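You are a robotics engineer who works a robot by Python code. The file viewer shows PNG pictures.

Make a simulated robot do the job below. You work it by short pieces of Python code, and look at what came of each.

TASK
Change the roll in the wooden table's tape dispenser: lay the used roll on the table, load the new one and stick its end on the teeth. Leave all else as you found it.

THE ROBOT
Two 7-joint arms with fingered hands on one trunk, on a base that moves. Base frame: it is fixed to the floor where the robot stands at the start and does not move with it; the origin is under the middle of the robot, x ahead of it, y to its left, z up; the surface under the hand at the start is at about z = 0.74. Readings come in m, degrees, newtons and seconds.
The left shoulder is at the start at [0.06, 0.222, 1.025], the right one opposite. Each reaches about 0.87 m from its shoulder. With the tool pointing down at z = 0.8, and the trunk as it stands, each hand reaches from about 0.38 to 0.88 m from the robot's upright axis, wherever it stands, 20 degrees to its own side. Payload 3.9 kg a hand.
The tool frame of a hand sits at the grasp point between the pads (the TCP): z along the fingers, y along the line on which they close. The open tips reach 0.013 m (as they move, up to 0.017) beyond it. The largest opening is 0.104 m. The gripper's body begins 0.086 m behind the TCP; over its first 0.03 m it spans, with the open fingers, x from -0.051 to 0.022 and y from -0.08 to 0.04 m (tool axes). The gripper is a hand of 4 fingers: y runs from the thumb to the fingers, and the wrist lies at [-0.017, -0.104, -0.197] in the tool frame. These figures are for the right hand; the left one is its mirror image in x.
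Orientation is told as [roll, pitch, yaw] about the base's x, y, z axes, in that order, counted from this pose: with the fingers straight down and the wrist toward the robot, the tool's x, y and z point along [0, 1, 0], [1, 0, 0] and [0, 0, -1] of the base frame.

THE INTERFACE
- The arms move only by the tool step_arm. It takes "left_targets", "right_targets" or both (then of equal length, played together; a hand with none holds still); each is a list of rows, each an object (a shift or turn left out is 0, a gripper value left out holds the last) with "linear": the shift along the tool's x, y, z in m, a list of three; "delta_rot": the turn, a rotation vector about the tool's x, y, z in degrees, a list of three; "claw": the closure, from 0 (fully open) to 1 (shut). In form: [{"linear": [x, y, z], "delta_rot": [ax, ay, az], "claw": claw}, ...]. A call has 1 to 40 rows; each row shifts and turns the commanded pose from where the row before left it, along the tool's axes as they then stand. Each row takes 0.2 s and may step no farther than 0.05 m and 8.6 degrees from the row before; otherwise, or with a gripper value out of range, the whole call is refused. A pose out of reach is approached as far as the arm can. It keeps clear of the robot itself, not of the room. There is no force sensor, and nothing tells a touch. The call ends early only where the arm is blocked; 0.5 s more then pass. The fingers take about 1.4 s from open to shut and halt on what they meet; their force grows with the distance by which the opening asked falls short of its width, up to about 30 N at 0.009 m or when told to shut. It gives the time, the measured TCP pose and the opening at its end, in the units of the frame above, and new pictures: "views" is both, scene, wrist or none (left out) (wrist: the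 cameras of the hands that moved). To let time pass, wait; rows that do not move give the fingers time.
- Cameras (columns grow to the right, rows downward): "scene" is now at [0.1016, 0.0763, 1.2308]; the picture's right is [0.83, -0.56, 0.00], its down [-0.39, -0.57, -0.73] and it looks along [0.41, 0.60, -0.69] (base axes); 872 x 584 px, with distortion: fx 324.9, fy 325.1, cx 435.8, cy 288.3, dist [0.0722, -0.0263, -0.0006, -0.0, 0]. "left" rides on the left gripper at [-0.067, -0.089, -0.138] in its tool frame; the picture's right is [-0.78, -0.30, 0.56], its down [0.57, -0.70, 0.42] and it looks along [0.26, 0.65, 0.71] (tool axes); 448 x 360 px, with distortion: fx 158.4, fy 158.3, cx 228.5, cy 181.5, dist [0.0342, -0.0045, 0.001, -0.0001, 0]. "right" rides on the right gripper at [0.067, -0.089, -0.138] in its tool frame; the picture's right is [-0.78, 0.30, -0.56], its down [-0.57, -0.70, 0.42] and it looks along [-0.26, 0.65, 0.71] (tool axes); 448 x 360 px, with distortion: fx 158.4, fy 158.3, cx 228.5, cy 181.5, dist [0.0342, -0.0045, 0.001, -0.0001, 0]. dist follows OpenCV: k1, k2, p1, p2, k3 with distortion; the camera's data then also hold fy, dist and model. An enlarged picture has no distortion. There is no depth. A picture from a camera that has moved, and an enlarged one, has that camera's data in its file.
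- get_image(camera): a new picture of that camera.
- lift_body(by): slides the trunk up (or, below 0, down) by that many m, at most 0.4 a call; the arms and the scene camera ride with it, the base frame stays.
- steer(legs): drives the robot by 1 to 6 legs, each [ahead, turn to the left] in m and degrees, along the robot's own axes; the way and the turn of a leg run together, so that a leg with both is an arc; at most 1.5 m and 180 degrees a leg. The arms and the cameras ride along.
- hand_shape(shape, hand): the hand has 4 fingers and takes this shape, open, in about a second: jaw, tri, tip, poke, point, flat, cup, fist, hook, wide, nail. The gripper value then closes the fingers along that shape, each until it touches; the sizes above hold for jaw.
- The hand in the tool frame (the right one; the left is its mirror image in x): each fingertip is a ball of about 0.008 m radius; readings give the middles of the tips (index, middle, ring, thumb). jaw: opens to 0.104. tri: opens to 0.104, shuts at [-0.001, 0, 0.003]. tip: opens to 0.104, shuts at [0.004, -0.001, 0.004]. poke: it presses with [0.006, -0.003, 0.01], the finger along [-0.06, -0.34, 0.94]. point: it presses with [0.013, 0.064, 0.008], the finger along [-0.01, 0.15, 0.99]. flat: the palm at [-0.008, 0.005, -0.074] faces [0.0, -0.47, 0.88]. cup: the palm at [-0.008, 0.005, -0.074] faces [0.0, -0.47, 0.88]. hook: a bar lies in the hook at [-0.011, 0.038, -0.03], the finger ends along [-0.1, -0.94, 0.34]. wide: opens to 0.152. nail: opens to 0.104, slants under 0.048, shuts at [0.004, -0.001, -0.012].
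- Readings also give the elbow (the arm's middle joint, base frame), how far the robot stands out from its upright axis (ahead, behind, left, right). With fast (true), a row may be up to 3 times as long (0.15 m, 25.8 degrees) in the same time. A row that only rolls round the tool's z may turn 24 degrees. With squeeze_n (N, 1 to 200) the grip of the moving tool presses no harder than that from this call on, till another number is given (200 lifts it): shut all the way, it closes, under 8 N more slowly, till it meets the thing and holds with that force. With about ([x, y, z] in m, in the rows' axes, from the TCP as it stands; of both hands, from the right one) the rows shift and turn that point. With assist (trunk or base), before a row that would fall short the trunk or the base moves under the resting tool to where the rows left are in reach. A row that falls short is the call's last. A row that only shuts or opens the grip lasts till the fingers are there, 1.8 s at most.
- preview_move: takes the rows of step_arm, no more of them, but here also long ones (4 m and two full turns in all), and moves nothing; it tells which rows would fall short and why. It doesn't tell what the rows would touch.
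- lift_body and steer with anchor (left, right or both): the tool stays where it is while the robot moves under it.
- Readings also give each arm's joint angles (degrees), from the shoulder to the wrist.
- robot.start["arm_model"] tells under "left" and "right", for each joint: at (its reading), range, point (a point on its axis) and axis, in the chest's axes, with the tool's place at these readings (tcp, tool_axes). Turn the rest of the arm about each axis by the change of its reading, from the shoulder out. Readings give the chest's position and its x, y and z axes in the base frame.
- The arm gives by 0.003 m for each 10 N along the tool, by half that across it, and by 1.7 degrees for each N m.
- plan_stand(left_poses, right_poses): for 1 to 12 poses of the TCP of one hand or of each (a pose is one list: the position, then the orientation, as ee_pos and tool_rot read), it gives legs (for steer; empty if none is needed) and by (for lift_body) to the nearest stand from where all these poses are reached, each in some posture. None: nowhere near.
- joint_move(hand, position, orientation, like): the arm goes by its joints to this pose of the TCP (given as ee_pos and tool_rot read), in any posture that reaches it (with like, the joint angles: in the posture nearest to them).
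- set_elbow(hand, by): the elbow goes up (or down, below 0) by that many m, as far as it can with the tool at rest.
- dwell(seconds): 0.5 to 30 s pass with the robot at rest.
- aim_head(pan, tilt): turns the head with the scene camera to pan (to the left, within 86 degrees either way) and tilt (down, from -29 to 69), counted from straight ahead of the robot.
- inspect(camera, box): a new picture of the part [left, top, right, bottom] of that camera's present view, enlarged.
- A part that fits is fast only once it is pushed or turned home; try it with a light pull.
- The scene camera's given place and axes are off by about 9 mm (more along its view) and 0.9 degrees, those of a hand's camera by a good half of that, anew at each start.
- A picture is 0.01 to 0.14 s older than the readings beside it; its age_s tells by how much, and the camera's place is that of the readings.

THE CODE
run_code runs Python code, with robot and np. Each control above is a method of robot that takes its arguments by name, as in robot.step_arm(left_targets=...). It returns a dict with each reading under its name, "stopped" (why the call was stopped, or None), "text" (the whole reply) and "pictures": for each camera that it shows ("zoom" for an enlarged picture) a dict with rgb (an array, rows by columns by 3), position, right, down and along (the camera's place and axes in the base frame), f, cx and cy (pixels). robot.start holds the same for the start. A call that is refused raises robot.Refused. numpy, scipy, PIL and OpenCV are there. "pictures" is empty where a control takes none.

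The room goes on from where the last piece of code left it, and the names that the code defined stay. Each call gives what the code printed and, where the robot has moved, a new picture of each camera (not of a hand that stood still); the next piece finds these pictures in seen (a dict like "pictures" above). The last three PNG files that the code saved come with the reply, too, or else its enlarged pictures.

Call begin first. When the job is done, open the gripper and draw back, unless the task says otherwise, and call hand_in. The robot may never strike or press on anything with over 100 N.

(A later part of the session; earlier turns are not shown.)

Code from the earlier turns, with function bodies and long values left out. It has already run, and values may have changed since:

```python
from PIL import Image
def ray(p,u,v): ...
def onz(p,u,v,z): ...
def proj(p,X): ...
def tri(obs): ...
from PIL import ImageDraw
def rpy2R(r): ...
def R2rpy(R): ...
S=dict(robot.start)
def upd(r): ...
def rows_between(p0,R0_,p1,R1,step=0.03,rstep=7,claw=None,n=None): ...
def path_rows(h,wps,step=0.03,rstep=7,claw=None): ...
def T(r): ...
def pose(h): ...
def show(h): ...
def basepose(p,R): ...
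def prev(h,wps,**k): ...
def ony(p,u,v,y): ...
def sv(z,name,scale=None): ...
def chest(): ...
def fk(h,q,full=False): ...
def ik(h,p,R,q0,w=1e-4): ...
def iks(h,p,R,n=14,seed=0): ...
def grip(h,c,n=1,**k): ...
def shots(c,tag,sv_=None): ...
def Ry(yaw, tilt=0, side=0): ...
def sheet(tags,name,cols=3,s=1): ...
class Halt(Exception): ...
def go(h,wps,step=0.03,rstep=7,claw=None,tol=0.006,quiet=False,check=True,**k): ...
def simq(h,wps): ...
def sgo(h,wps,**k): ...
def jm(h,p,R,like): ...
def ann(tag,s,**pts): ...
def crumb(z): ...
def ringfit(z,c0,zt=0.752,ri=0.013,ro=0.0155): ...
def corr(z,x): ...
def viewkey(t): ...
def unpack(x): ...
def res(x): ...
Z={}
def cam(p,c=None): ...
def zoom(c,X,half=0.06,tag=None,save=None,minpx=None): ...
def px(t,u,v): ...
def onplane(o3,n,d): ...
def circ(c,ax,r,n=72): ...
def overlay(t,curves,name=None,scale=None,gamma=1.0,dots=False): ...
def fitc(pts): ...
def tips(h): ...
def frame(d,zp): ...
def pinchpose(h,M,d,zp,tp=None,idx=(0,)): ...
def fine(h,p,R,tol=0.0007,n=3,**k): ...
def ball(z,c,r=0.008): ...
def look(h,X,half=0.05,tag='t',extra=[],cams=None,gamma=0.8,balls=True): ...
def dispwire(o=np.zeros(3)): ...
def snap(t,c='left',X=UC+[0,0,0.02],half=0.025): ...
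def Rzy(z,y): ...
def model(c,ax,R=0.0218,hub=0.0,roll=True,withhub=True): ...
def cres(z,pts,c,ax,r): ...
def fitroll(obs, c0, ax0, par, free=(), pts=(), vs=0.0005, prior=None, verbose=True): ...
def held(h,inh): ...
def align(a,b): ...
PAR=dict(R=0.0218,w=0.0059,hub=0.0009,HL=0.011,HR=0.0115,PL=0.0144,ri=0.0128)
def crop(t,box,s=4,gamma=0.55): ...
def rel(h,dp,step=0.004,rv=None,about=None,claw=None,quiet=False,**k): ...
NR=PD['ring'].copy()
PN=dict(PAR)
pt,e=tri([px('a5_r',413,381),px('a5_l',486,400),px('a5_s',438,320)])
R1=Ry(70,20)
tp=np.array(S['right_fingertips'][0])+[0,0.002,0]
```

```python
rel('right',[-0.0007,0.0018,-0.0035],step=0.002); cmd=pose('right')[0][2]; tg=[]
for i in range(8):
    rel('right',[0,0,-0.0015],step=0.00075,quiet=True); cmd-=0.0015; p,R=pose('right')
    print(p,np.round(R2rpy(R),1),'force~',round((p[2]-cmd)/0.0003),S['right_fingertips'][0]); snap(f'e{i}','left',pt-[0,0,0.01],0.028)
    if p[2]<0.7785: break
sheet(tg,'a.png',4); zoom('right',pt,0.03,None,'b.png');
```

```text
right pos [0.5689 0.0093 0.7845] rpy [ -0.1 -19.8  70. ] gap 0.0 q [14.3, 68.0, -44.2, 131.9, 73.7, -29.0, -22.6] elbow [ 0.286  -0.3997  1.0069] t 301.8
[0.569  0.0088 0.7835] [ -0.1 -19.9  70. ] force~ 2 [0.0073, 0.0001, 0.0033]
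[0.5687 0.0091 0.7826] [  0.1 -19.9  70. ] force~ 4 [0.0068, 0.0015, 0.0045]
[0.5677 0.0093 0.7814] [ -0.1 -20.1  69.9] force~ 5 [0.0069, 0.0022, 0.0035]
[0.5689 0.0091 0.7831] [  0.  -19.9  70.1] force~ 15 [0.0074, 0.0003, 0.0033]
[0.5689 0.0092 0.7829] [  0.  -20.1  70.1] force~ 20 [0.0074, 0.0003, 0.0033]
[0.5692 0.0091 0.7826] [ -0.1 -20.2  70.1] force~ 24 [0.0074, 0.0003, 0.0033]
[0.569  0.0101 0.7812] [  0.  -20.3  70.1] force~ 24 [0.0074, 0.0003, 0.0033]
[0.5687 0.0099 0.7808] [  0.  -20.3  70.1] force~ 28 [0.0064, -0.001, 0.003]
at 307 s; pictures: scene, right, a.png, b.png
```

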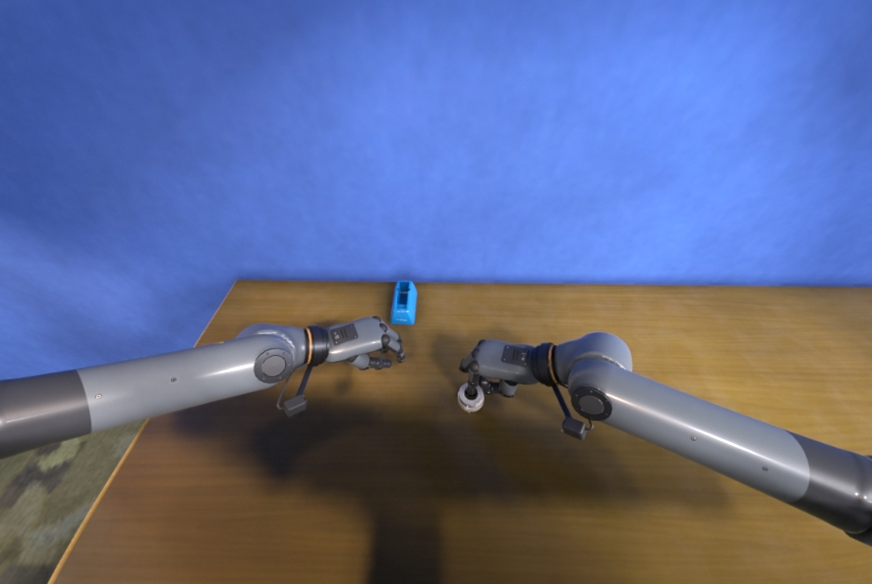

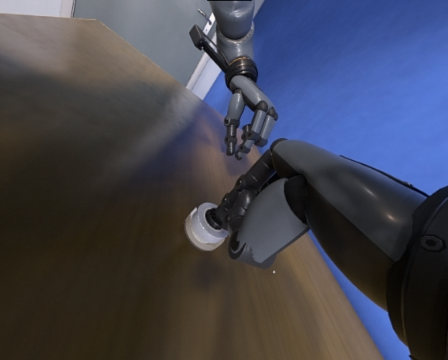

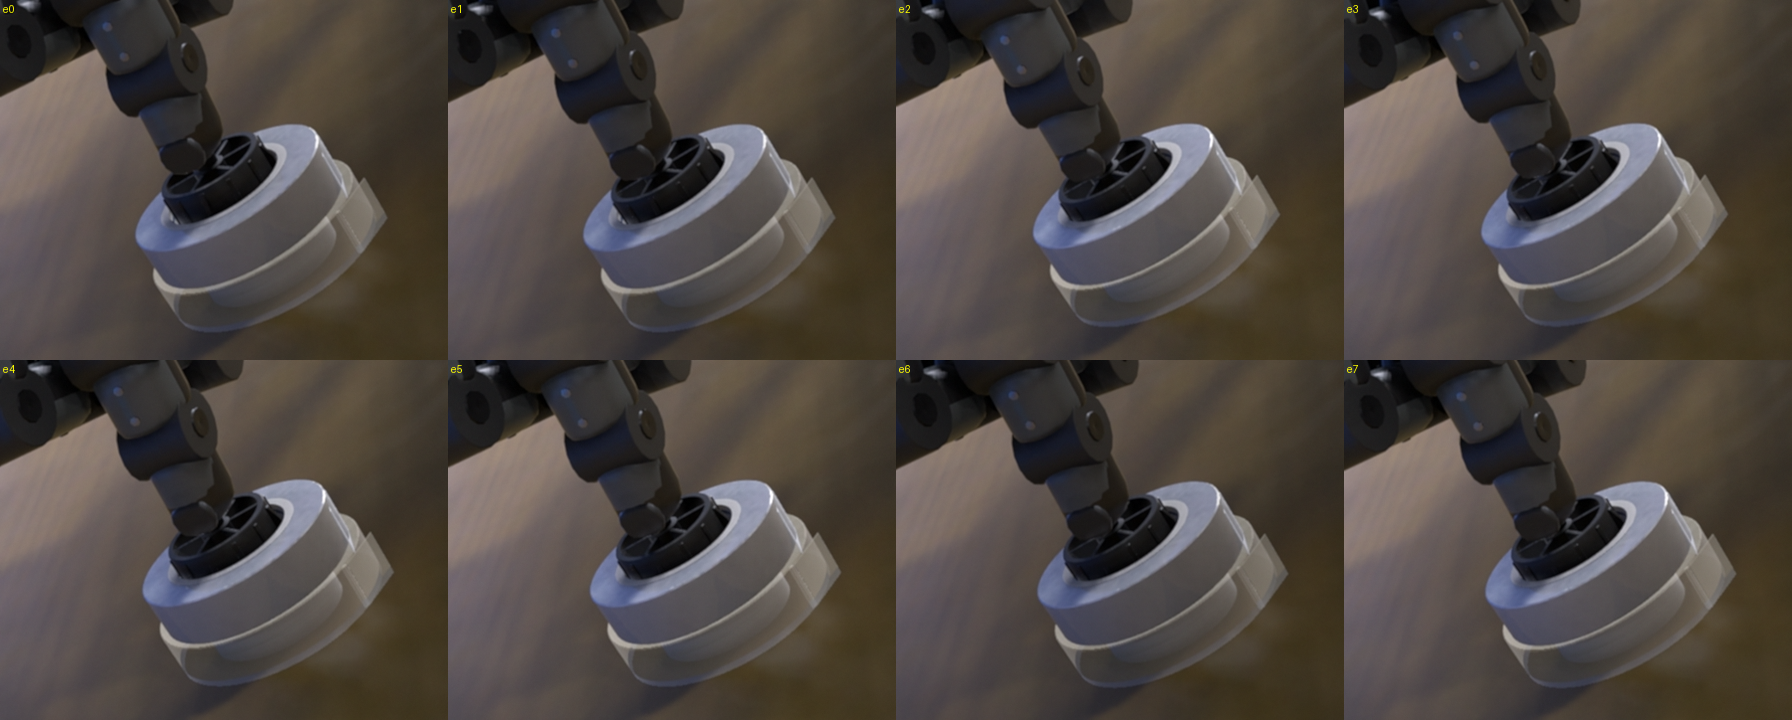

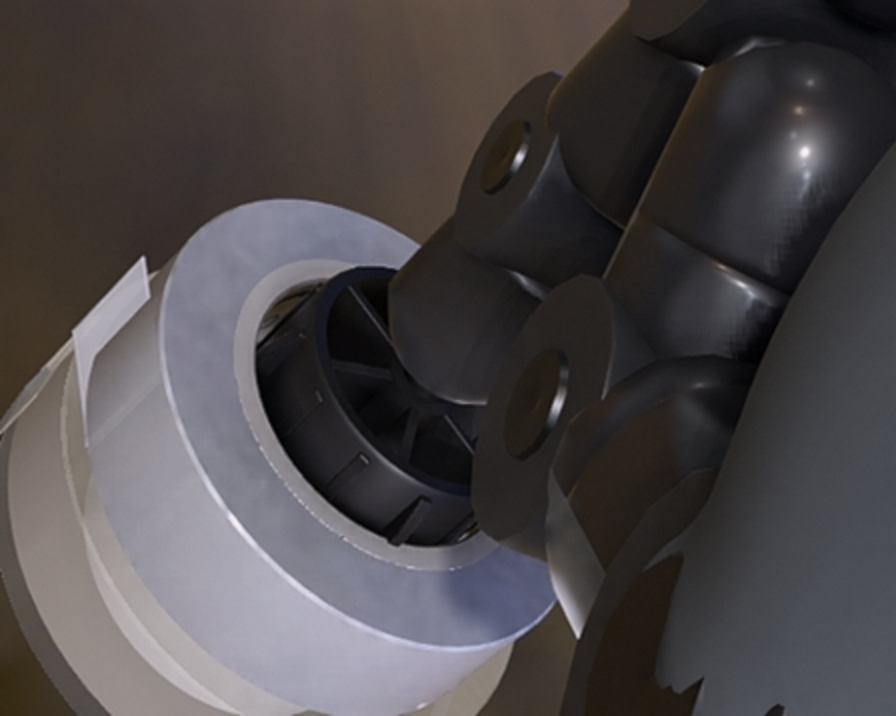

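```python
ims=[crop(t,(240,200,720,560),3,0.6) for t in('e0','e1','e3','e7')]
sh=Image.new('RGB',(1440,1080)); [sh.paste(im,(720*(i%2),540*(i//2))) for i,im in enumerate(ims)]; sh.save('a.png')
```

```text
at 307 s; pictures: a.png
```

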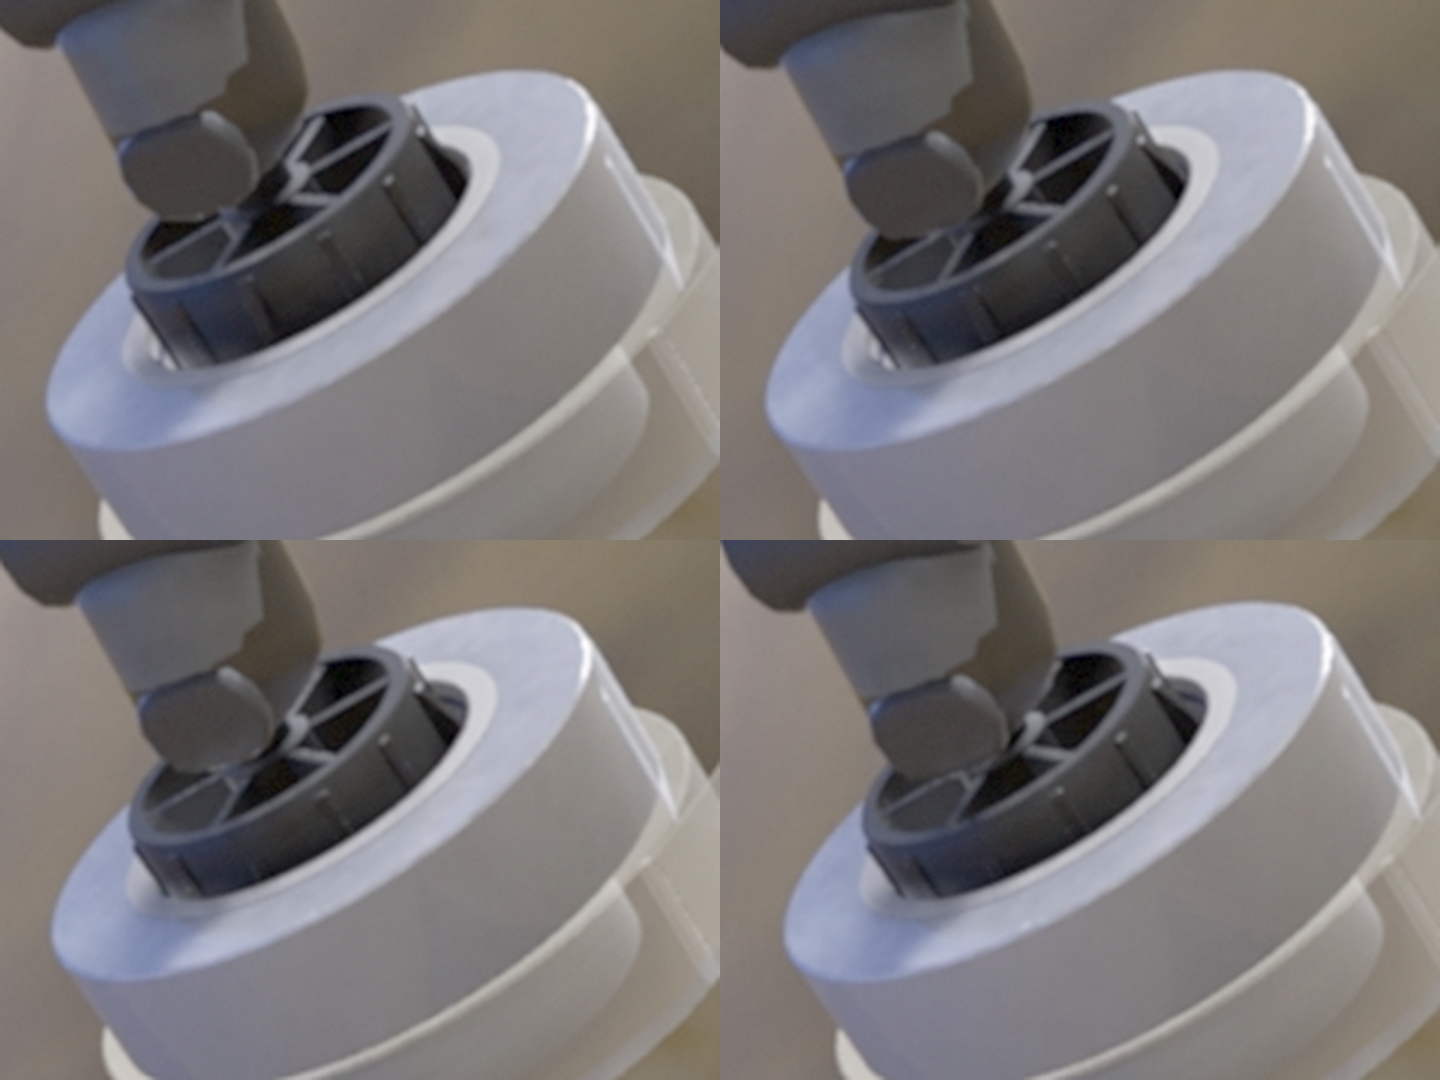

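```python
rel('right',[0,0,0.009],step=0.003); rel('right',[0,0,0.012],step=0.003)
ims=[crop(t,(200,180,680,540),3,0.55) for t in('q0','q1','q3','q4')]
sh=Image.new('RGB',(1440,1080)); [sh.paste(im,(720*(i%2),540*(i//2))) for i,im in enumerate(ims)]; sh.save('a.png')
zoom('left',pt-[0,0,0.012],0.022,'a7l','b.png'); zoom('right',pt-[0,0,0.012],0.025,'a7r','c.png');
```

```text
right pos [0.5684 0.0093 0.7827] rpy [  0.1 -19.9  70. ] gap 0.0 q [14.4, 67.6, -44.4, 131.6, 73.6, -28.9, -22.7] elbow [ 0.291  -0.3962  1.0032] t 308.2
right pos [0.5693 0.0083 0.793 ] rpy [  0.  -19.9  70. ] gap 0.0 q [14.6, 68.6, -43.4, 132.9, 74.0, -29.5, -21.5] elbow [ 0.286  -0.3983  1.0106] t 309.3
at 309 s; pictures: scene, right, a.png, b.png, c.png
```

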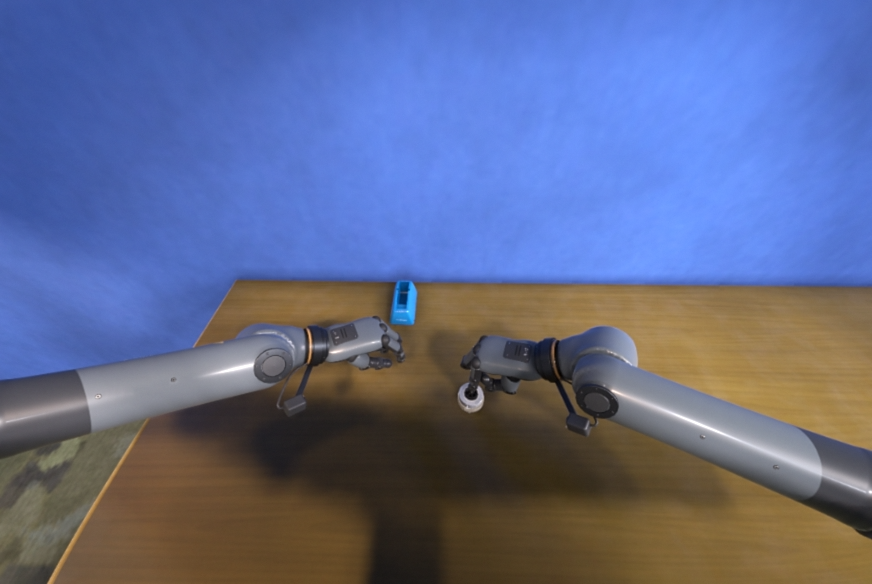

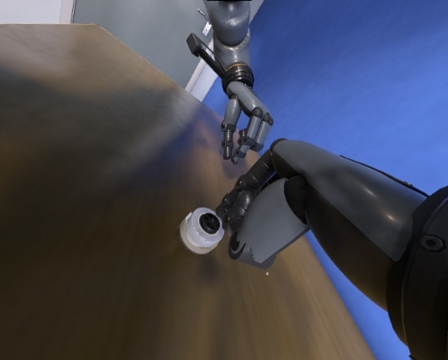

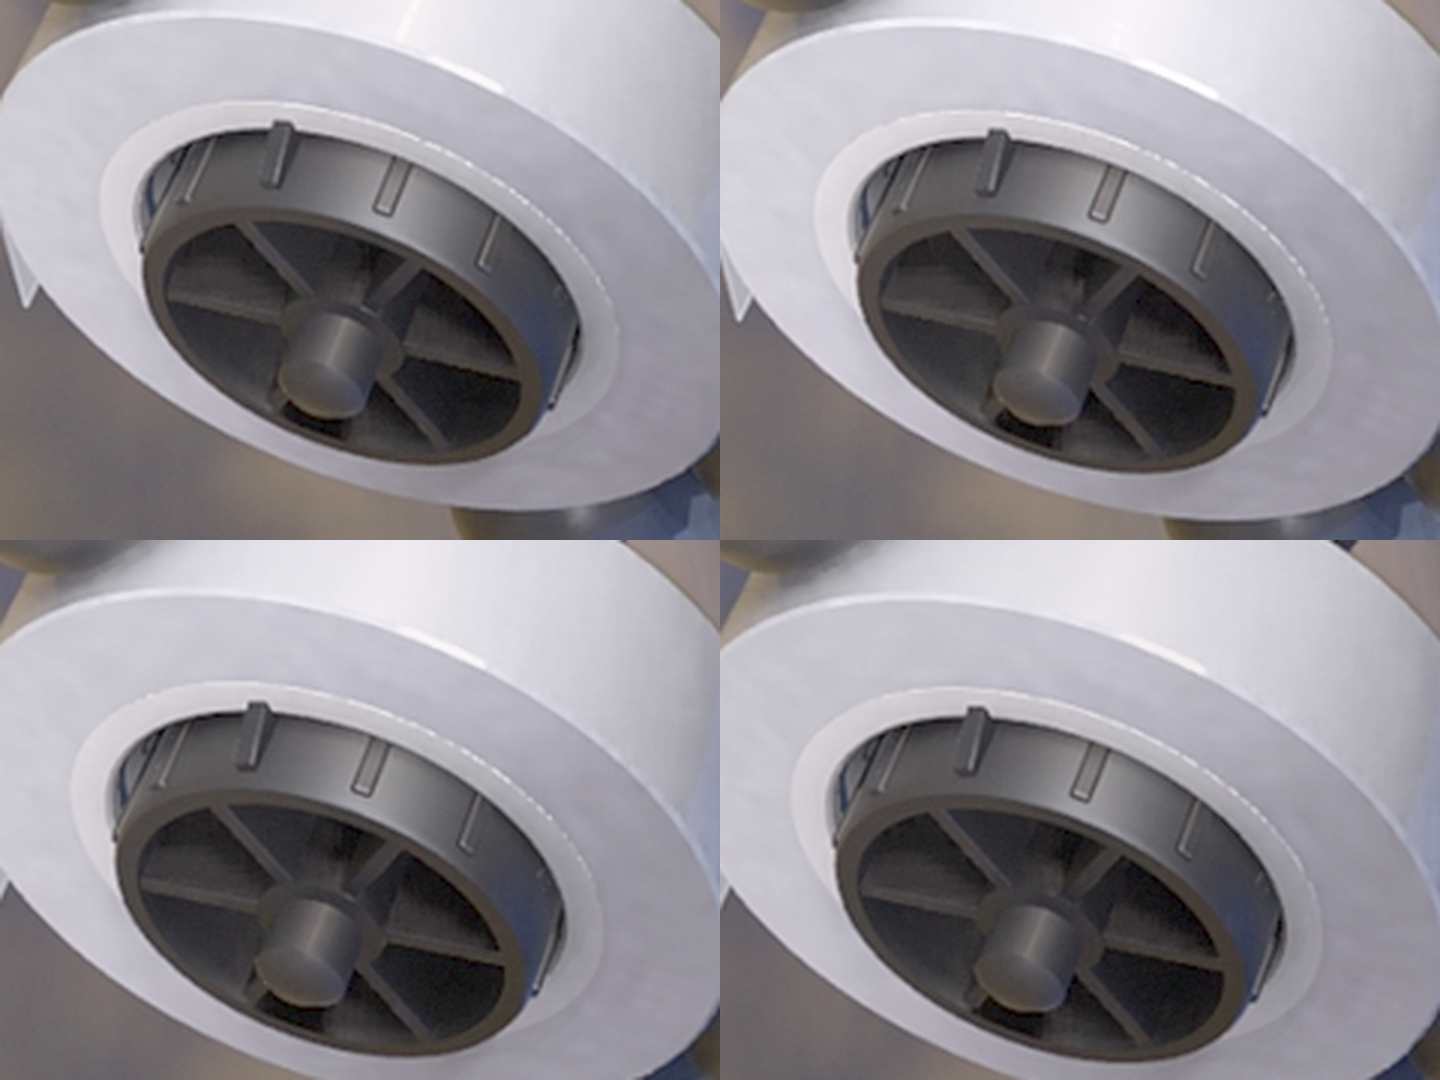

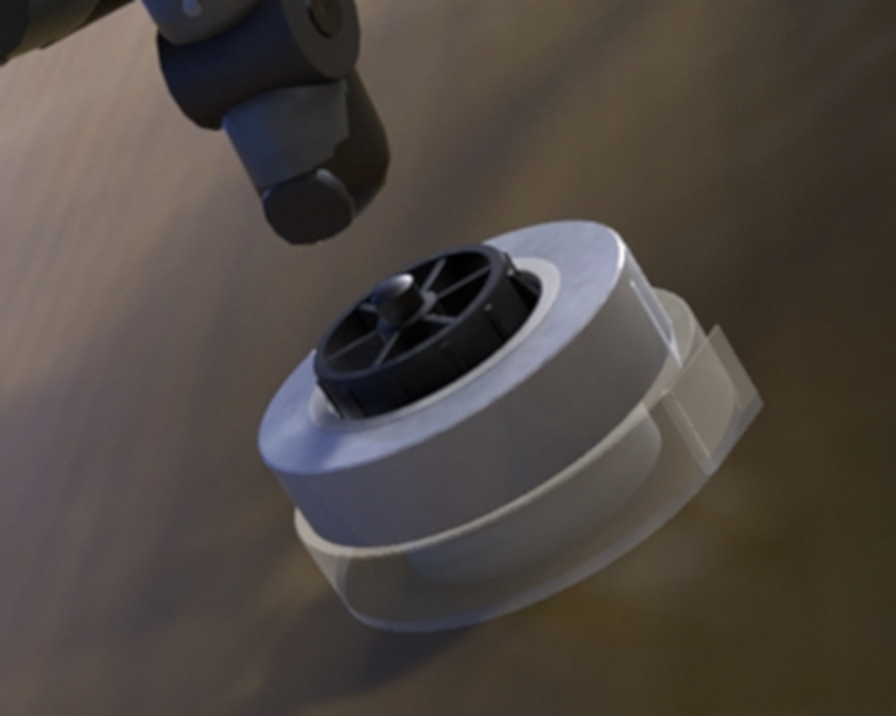

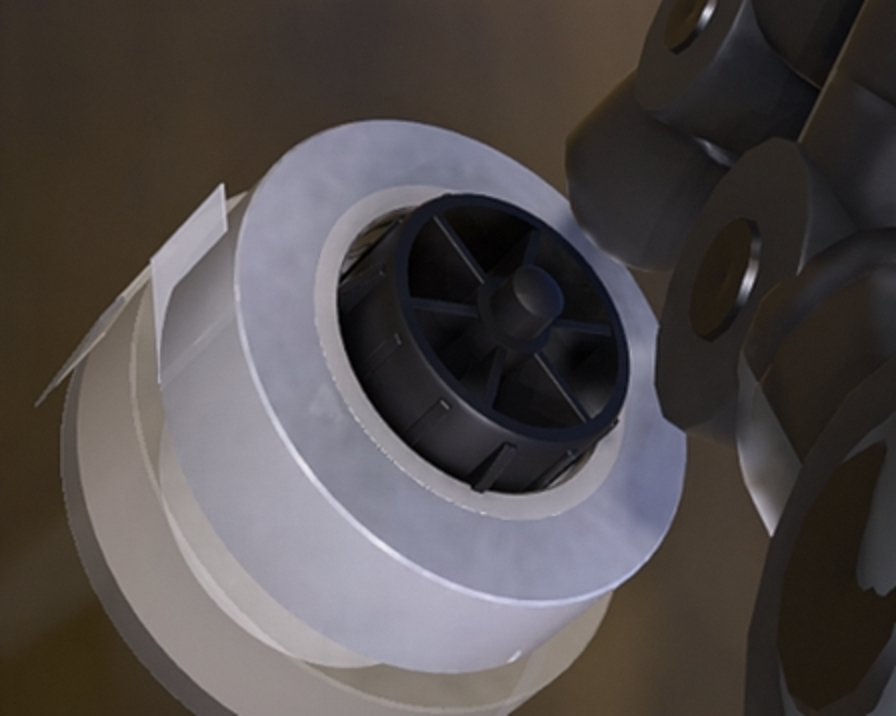

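```python
rel('right',[0.0,-0.01,0.02],step=0.01)
zoom('left',pt-[0,0,0.012],0.022,'a8l','a.png'); zoom('right',pt-[0,0,0.012],0.025,'a8r','b.png'); z=zoom('scene',pt-[0,0,0.012],0.02,'a8s',minpx=22); sv(z,'c.png')
```

```text
right pos [ 0.5676 -0.0013  0.8107] rpy [  0.  -19.9  70. ] gap 0.0 q [14.5, 72.6, -40.4, 135.1, 78.7, -29.4, -22.4] elbow [ 0.2865 -0.4088  1.0299] t 310.3
at 310 s; pictures: scene, right, a.png, b.png, c.png
```

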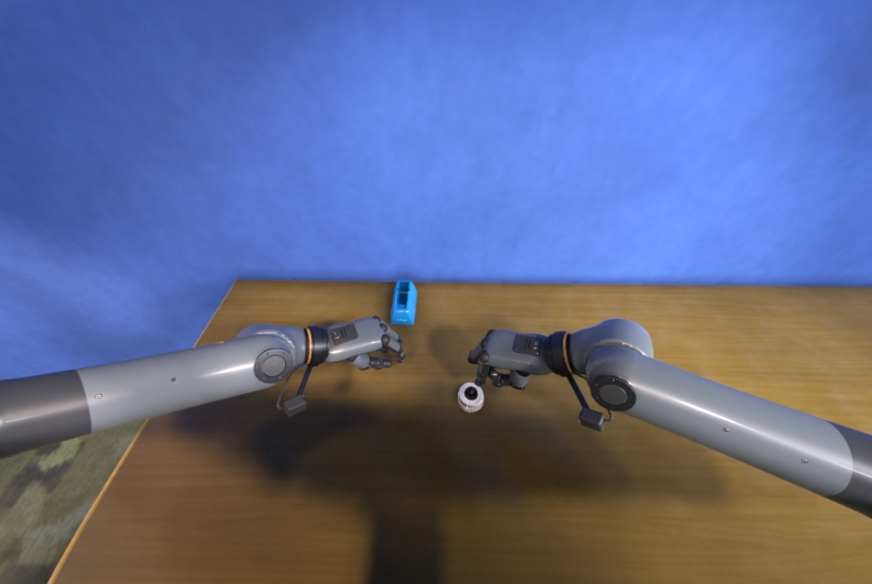

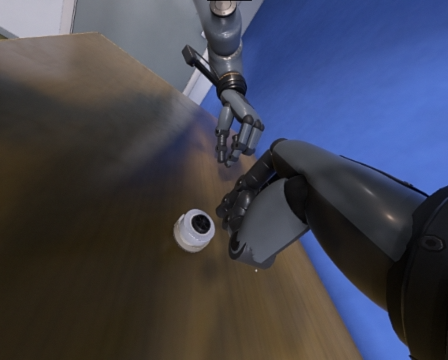

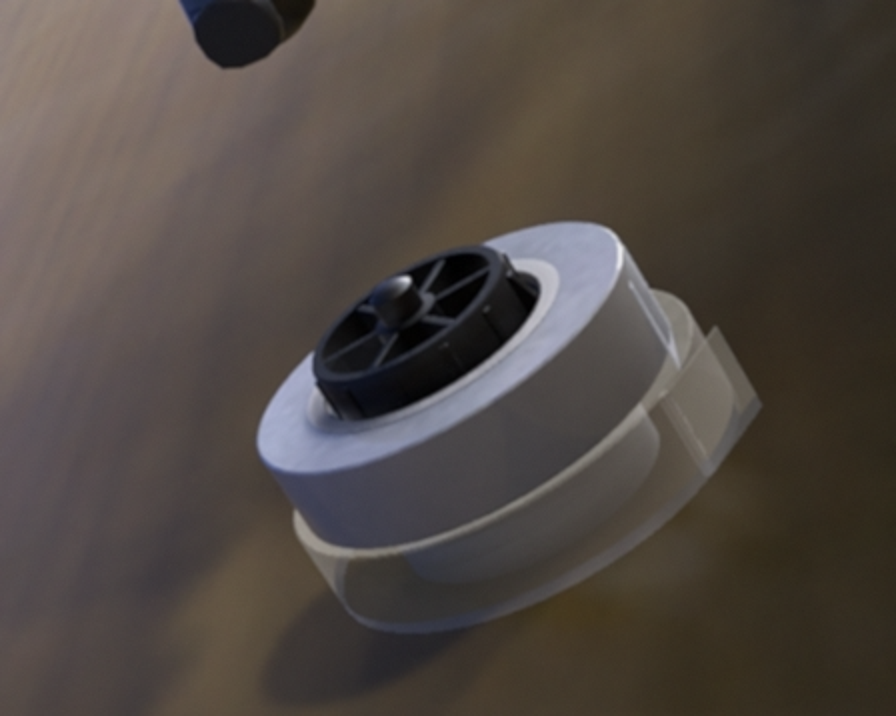

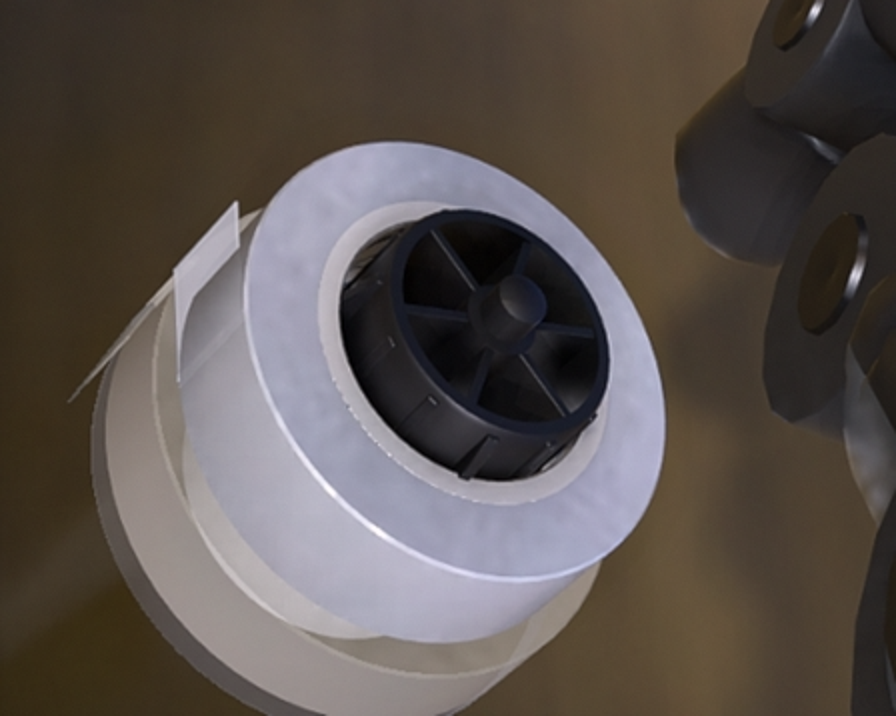

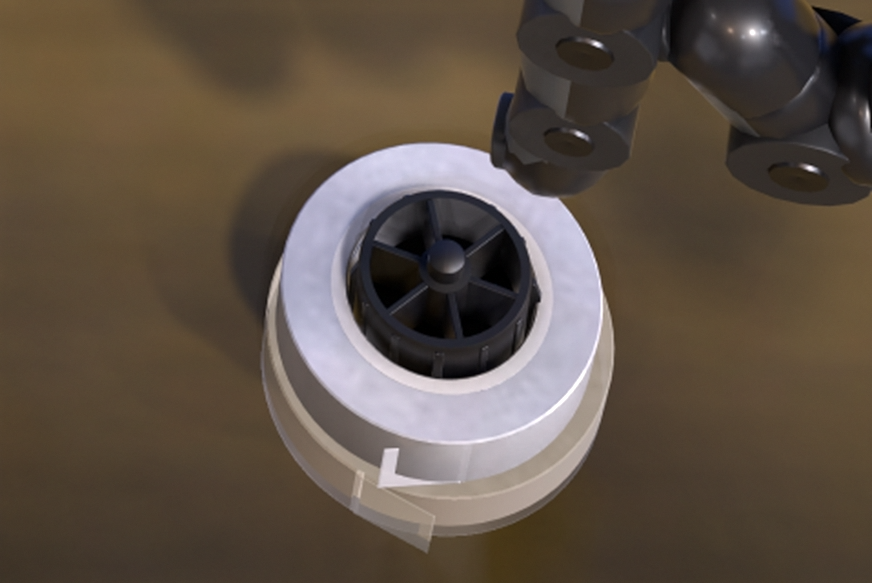

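```python
show('left'); show('right')
print(S.get('time'))
look('left',np.array([0.564,0.013,0.762]),0.04,'b0')
print(PAR,PN)
```

```text
left pos [0.6202 0.16   0.7903] rpy [  0.1 -28.5 -65. ] gap 0.0088 q [35.2, 74.6, -63.4, 124.7, 99.4, -8.7, -37.4] elbow [0.3314 0.5655 1.0662] t 310.3
right pos [ 0.5676 -0.0013  0.8107] rpy [  0.  -19.9  70. ] gap 0.0 q [14.5, 72.6, -40.4, 135.1, 78.7, -29.4, -22.4] elbow [ 0.2865 -0.4088  1.0299] t 310.3
None
{'R': 0.0222, 'w': 0.0059, 'hub': 0.0011, 'HL': 0.011, 'HR': 0.0115, 'PL': 0.0144, 'ri': 0.0128} {'R': 0.0243, 'w': 0.0059, 'hub': 0.0011, 'HL': 0.011, 'HR': 0.0115, 'PL': 0.0144, 'ri': 0.0128, 'ro': 0.0153}
at 310 s; pictures: a.png, b.png
```

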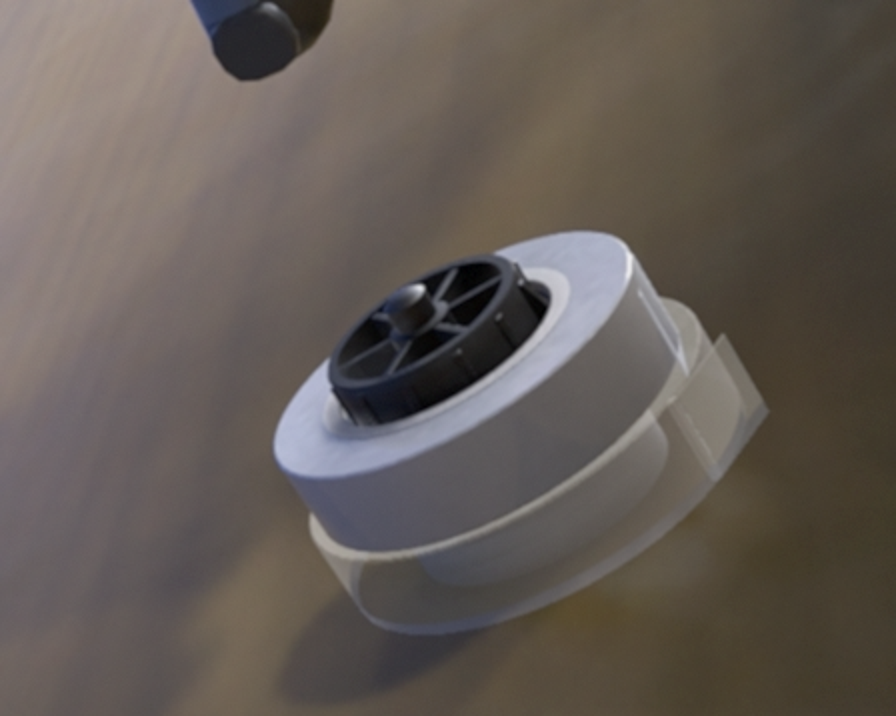

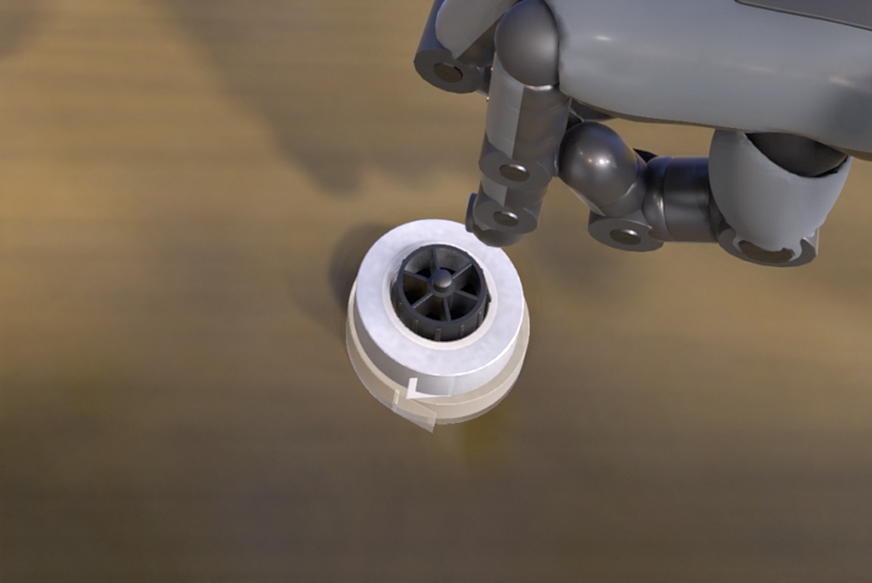

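```python
X=np.array([0.564,0.013,0.762])
for c,nm in (('left','a.png'),('right','b.png'),('scene','c.png')):
    z=zoom(c,X,0.03,'b1'+c[0]); overlay(z,[],nm,gamma=0.6)
```

```text
at 310 s; pictures: a.png, b.png, c.png
```

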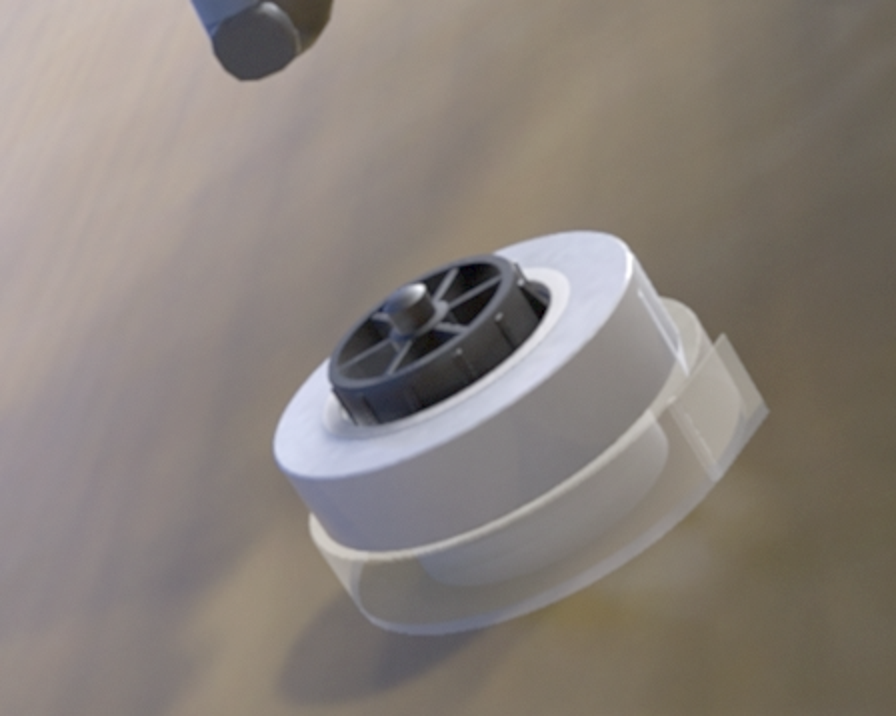

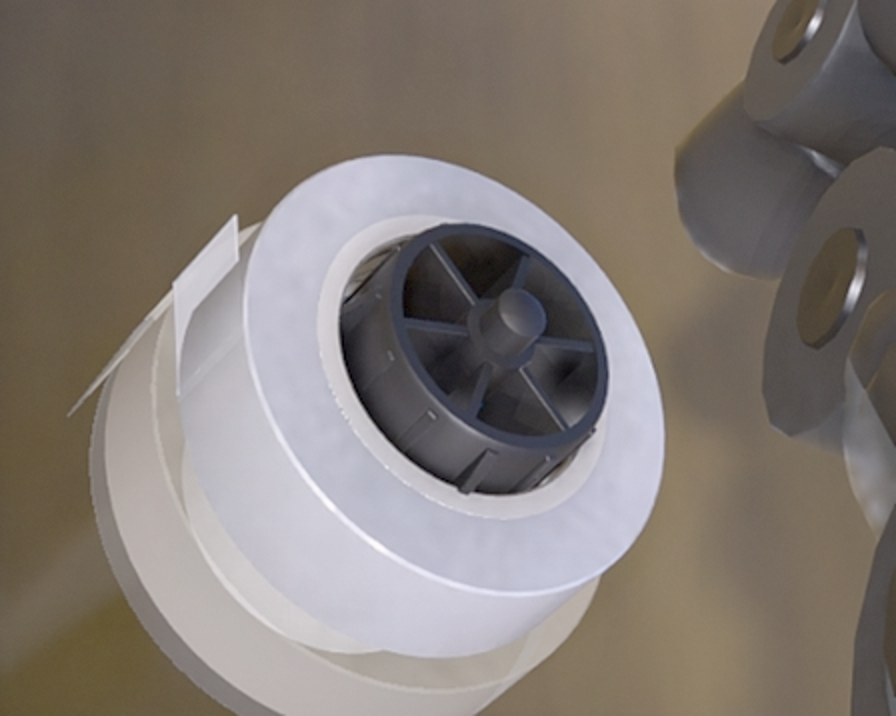

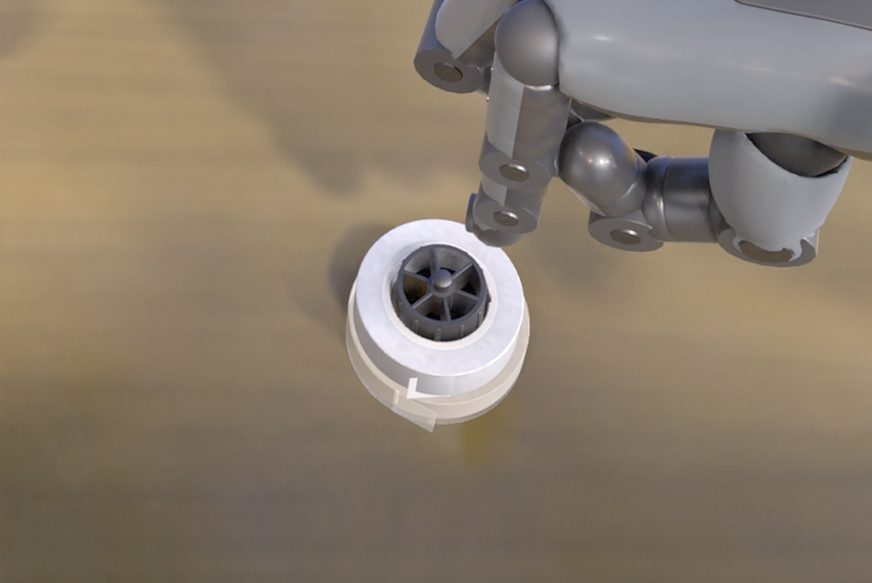

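```python
obs=[('b1r','w','R',[(244,300),(262,225),(330,167),(390,154),(470,173),(650,370),(664,440),(650,520),(600,577),(520,594),(440,578),(370,540),(310,485),(265,400)]),
('b1r','hub+HL','HR',[(392,300),(405,255),(440,228),(470,223),(540,250),(590,310),(607,380),(590,428),(540,449),(480,437),(430,395),(400,345)]),
('b1l','w','R',[(274,445),(290,400),(550,234),(590,231),(625,245),(630,275),(590,335),(500,405),(400,458),(320,477),(285,468)]),
('b1l','hub+HL','HR',[(329,372),(345,335),(400,290),(470,258),(505,258),(515,278),(490,318),(430,362),(370,386),(338,386)])]
c,ax,p=fitroll(obs,[0.564,0.013,0.758],[0,0,1],PAR,free=('hub',))
c1,ax1,p1=fitroll([obs[0],obs[2]],[0.564,0.013,0.758],[0,0,1],PAR)
c2,ax2,p2=fitroll([obs[1],obs[3]],[0.564,0.013,0.758],[0,0,1],dict(PAR,hub=0))
overlay('b1l',model(c,ax,0.0222,p['hub']),'a.png',gamma=0.6); overlay('b1r',model(c,ax,0.0222,p['hub']),'b.png',gamma=0.6)
crop('b1r',[320,200,640,520],6).save('c.png')
```

```text
c [0.5641 0.0125 0.7583] ax [0.0057 0.0107 0.9999] {'hub': np.float64(0.17)} rms 1.47 sd [0.46 0.49 0.41 0.2  0.2  0.09] {'b1l': array([0.6, 0.2, 0.1]), 'b1r': array([-0.6, -0.2, -0.1])}
c [0.564  0.0124 0.7582] ax [0.0019 0.0094 1.    ] {} rms 1.01 sd [0.46 0.49 0.42 0.21 0.21] {'b1l': array([ 0.6, -0. ,  0.2]), 'b1r': array([-0.6,  0. , -0.2])}
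c [0.5645 0.0127 0.7582] ax [-0.0052  0.0267  0.9996] {} rms 0.8 sd [0.44 0.56 0.46 0.39 0.35] {'b1l': array([0.3, 0.3, 0.4]), 'b1r': array([-0.3, -0.3, -0.4])}
at 310 s; pictures: a.png, b.png, c.png
```

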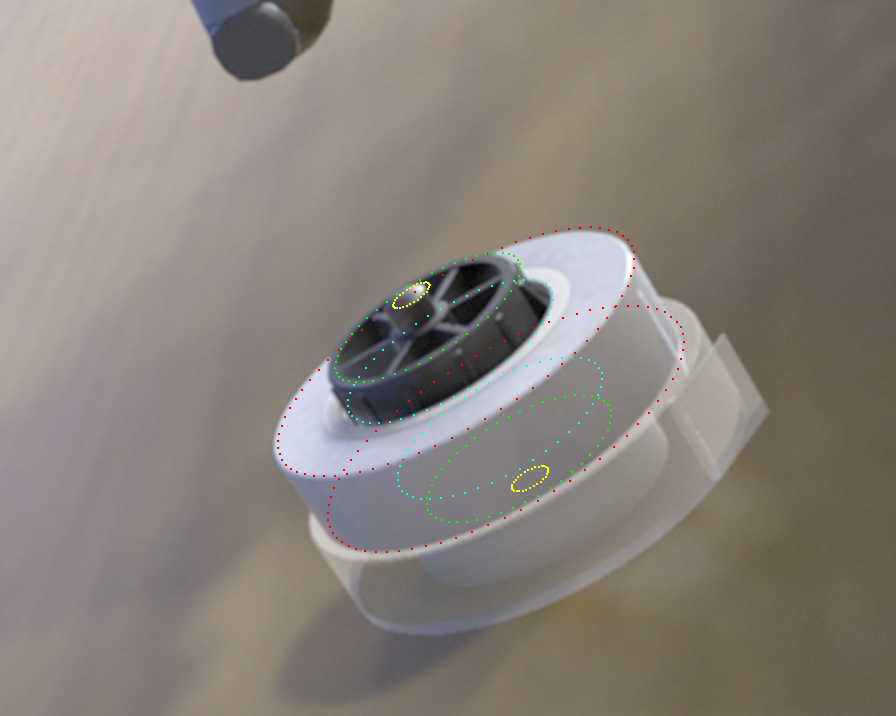

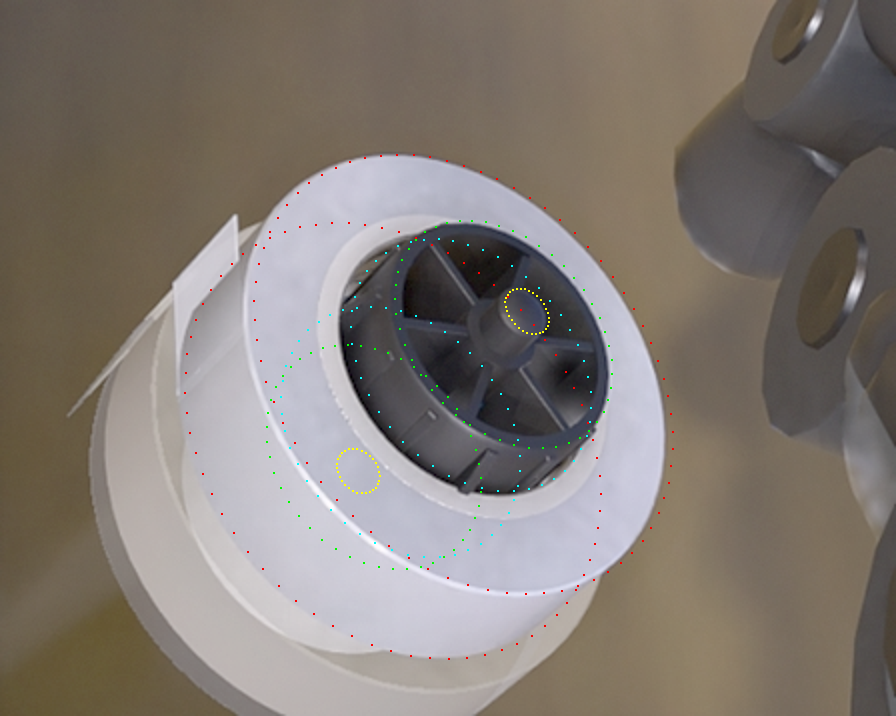

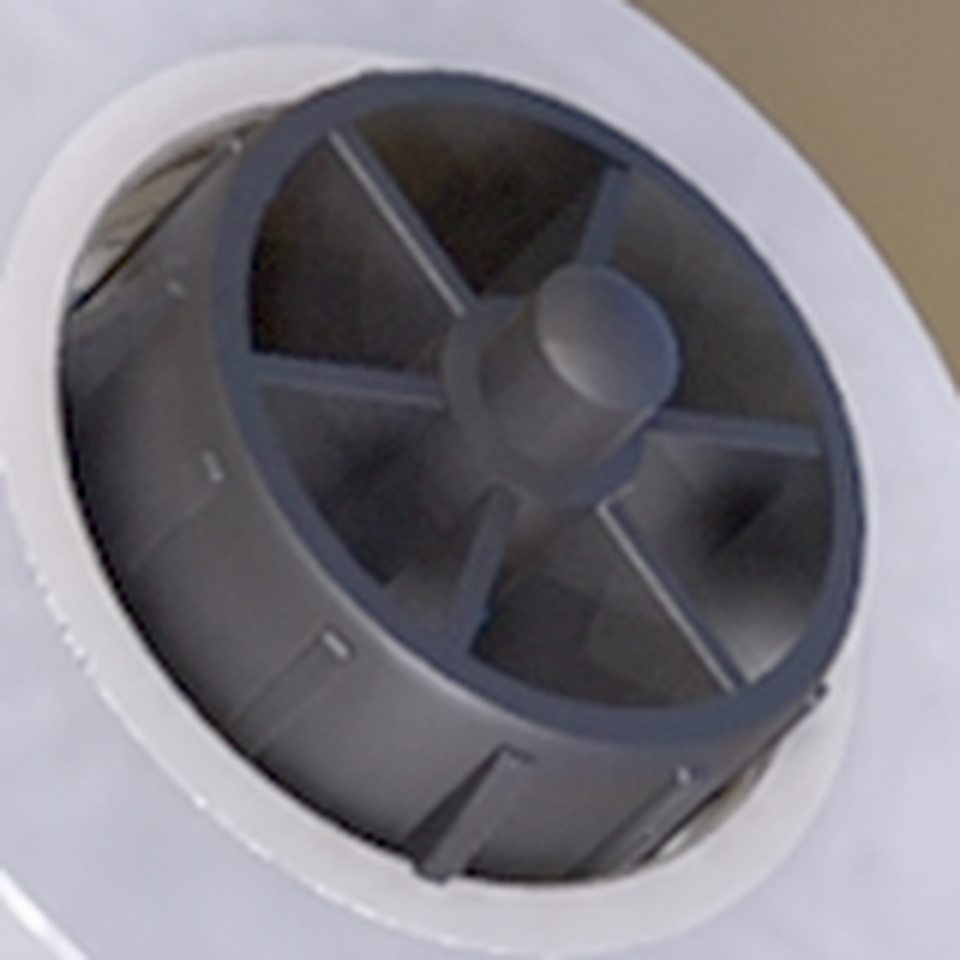

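```python
ks=list(Z.keys()); print(len(ks)); print(ks)
hk=[k for k in ks if Z[k]['rgb'].shape[1]<500]
def sheet2(tags,name,cols=8,w=224,h=180):
    rows=(len(tags)+cols-1)//cols; sh=Image.new('RGB',(w*cols,h*rows))
    for i,t in enumerate(tags):
        im=Image.fromarray((255*(Z[t]['rgb']/255.)**0.7).astype(np.uint8)).resize((w,h)); ImageDraw.Draw(im).text((3,3),t,fill=(255,255,0)); sh.paste(im,(w*(i%cols),h*(i//cols)))
    sh.save(name)
n=len(hk); print(n)
sheet2(hk[-144:-96],'a.png'); sheet2(hk[-96:-48],'b.png'); sheet2(hk[-48:],'c.png')
```

```text
197
['s_d0', 's_r0', 'r_d0', 'r_d1', 'r_d_0', 'r_r_0', 'r_c_0', 'r_d_1', 'r_d_2', 'r_d_3', 'r_d_4', 'r_d_5', 'r_c_5', 'r_d_6', 'r_r_6', 'r_c_6', 'r_d_7', 'r_r_7', 'r_c_7', 'r_d_8', 'r_r_8', 'r_c_8', 'r_d_9', 'r_r_9', 'r_c_9', 'r_d_10', 'r_r_10', 'r_c_10', 'r_d_11', 'r_r_11', 'r_c_11', 'r_d_12', 'r_r_12', 'r_c_12', 'r_d_13', 'r_r_13', 'r_c_13', 'r_d_14', 'r_r_14', 'r_c_14', 'r_d_15', 'r_r_15', 'r_c_15', 'l_d_0', 'l_r_0', 'l_c_0', 'l_d_1', 'l_r_1', 'l_c_1', 'l_d_2', 'l_r_2', 'l_c_2', 'l_d_3', 'l_d_4', 'l_r_4', 'l_c_4', 'l_d_5', 'l_r_5', 'l_c_5', 'l_d_6', 'l_r_6', 'l_c_6', 'l_r_7', 'l_c_7', 'l_d_8', 'l_r_8', 'l_c_8', 's_d_0', 's_r_0', 's_c_0', 's_d_1', 's_r_1', 's_c_1', 's_d_2', 's_r_2', 's_c_2', 's_d_3', 's_r_3', 's_c_3', 's_wall', 's_full', 't_l', 't_s', 't_r', 'g0_r', 'g0_l', 'g0_s', 'k0', 'k1', 'k2', 'k3', 'k4', 'k5', 'u1l', 'u1s', 'u1r', 'h1_l', 'h1_r', 'h1_s', 'h2_l', 'h2_r', 'h2_s', 'h3_l', 'h3_r', 'h3_s', 'h4_l', 'h4_r', 'h4_s', 'p0_l', 'p0_r', 'p0_s', 'p1_l', 'p1_r', 'p1_s', 'q0', 'q0s', 'q1', 'q1s', 'q2', 'q2s', 'q3', 'q3s', 'q4', 'q4s', 'q5', 'q5s', 'v1r', 'v1s', 'w0_r', 'w0_l', 'w0_s', 'w1_r', 'w1_l', 'w2_r', 'w2_l', 'w2_s', 'w3_r', 'w3_l', 'w3_s', 'e0', 'e1', 'e2', 'e3', 'e4', 'e5', 'e6', 'e7', 'w4_r', 'w4_l',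 'w4_s', 'y0r', 'y0l', 'y0s', 'w5_r', 'w5_l', 'w6_r', 'w6_l', 'w6_s', 'e8', 'y1r', 'y1l', 'y1s', 'w7_r', 'w7_l', 'a0_r', 'a0_l', 'a0_s', 'a1_r', 'a1_l', 'a1_s', 'a2_r', 'a2_l', 'a2_s', 'b0', 'b1', 'a3_r', 'a3_l', 'a3_s', 'a4_r', 'a4_l', 'a4_s', 'a5_r', 'a5_l', 'a5_s', 'a6_r', 'a6_l', 'a6_s', 'a7l', 'a7r', 'a8l', 'a8r', 'a8s', 'b0_l', 'b0_s', 'b1l', 'b1r', 'b1s']
148
at 310 s; pictures: a.png, b.png, c.png
```

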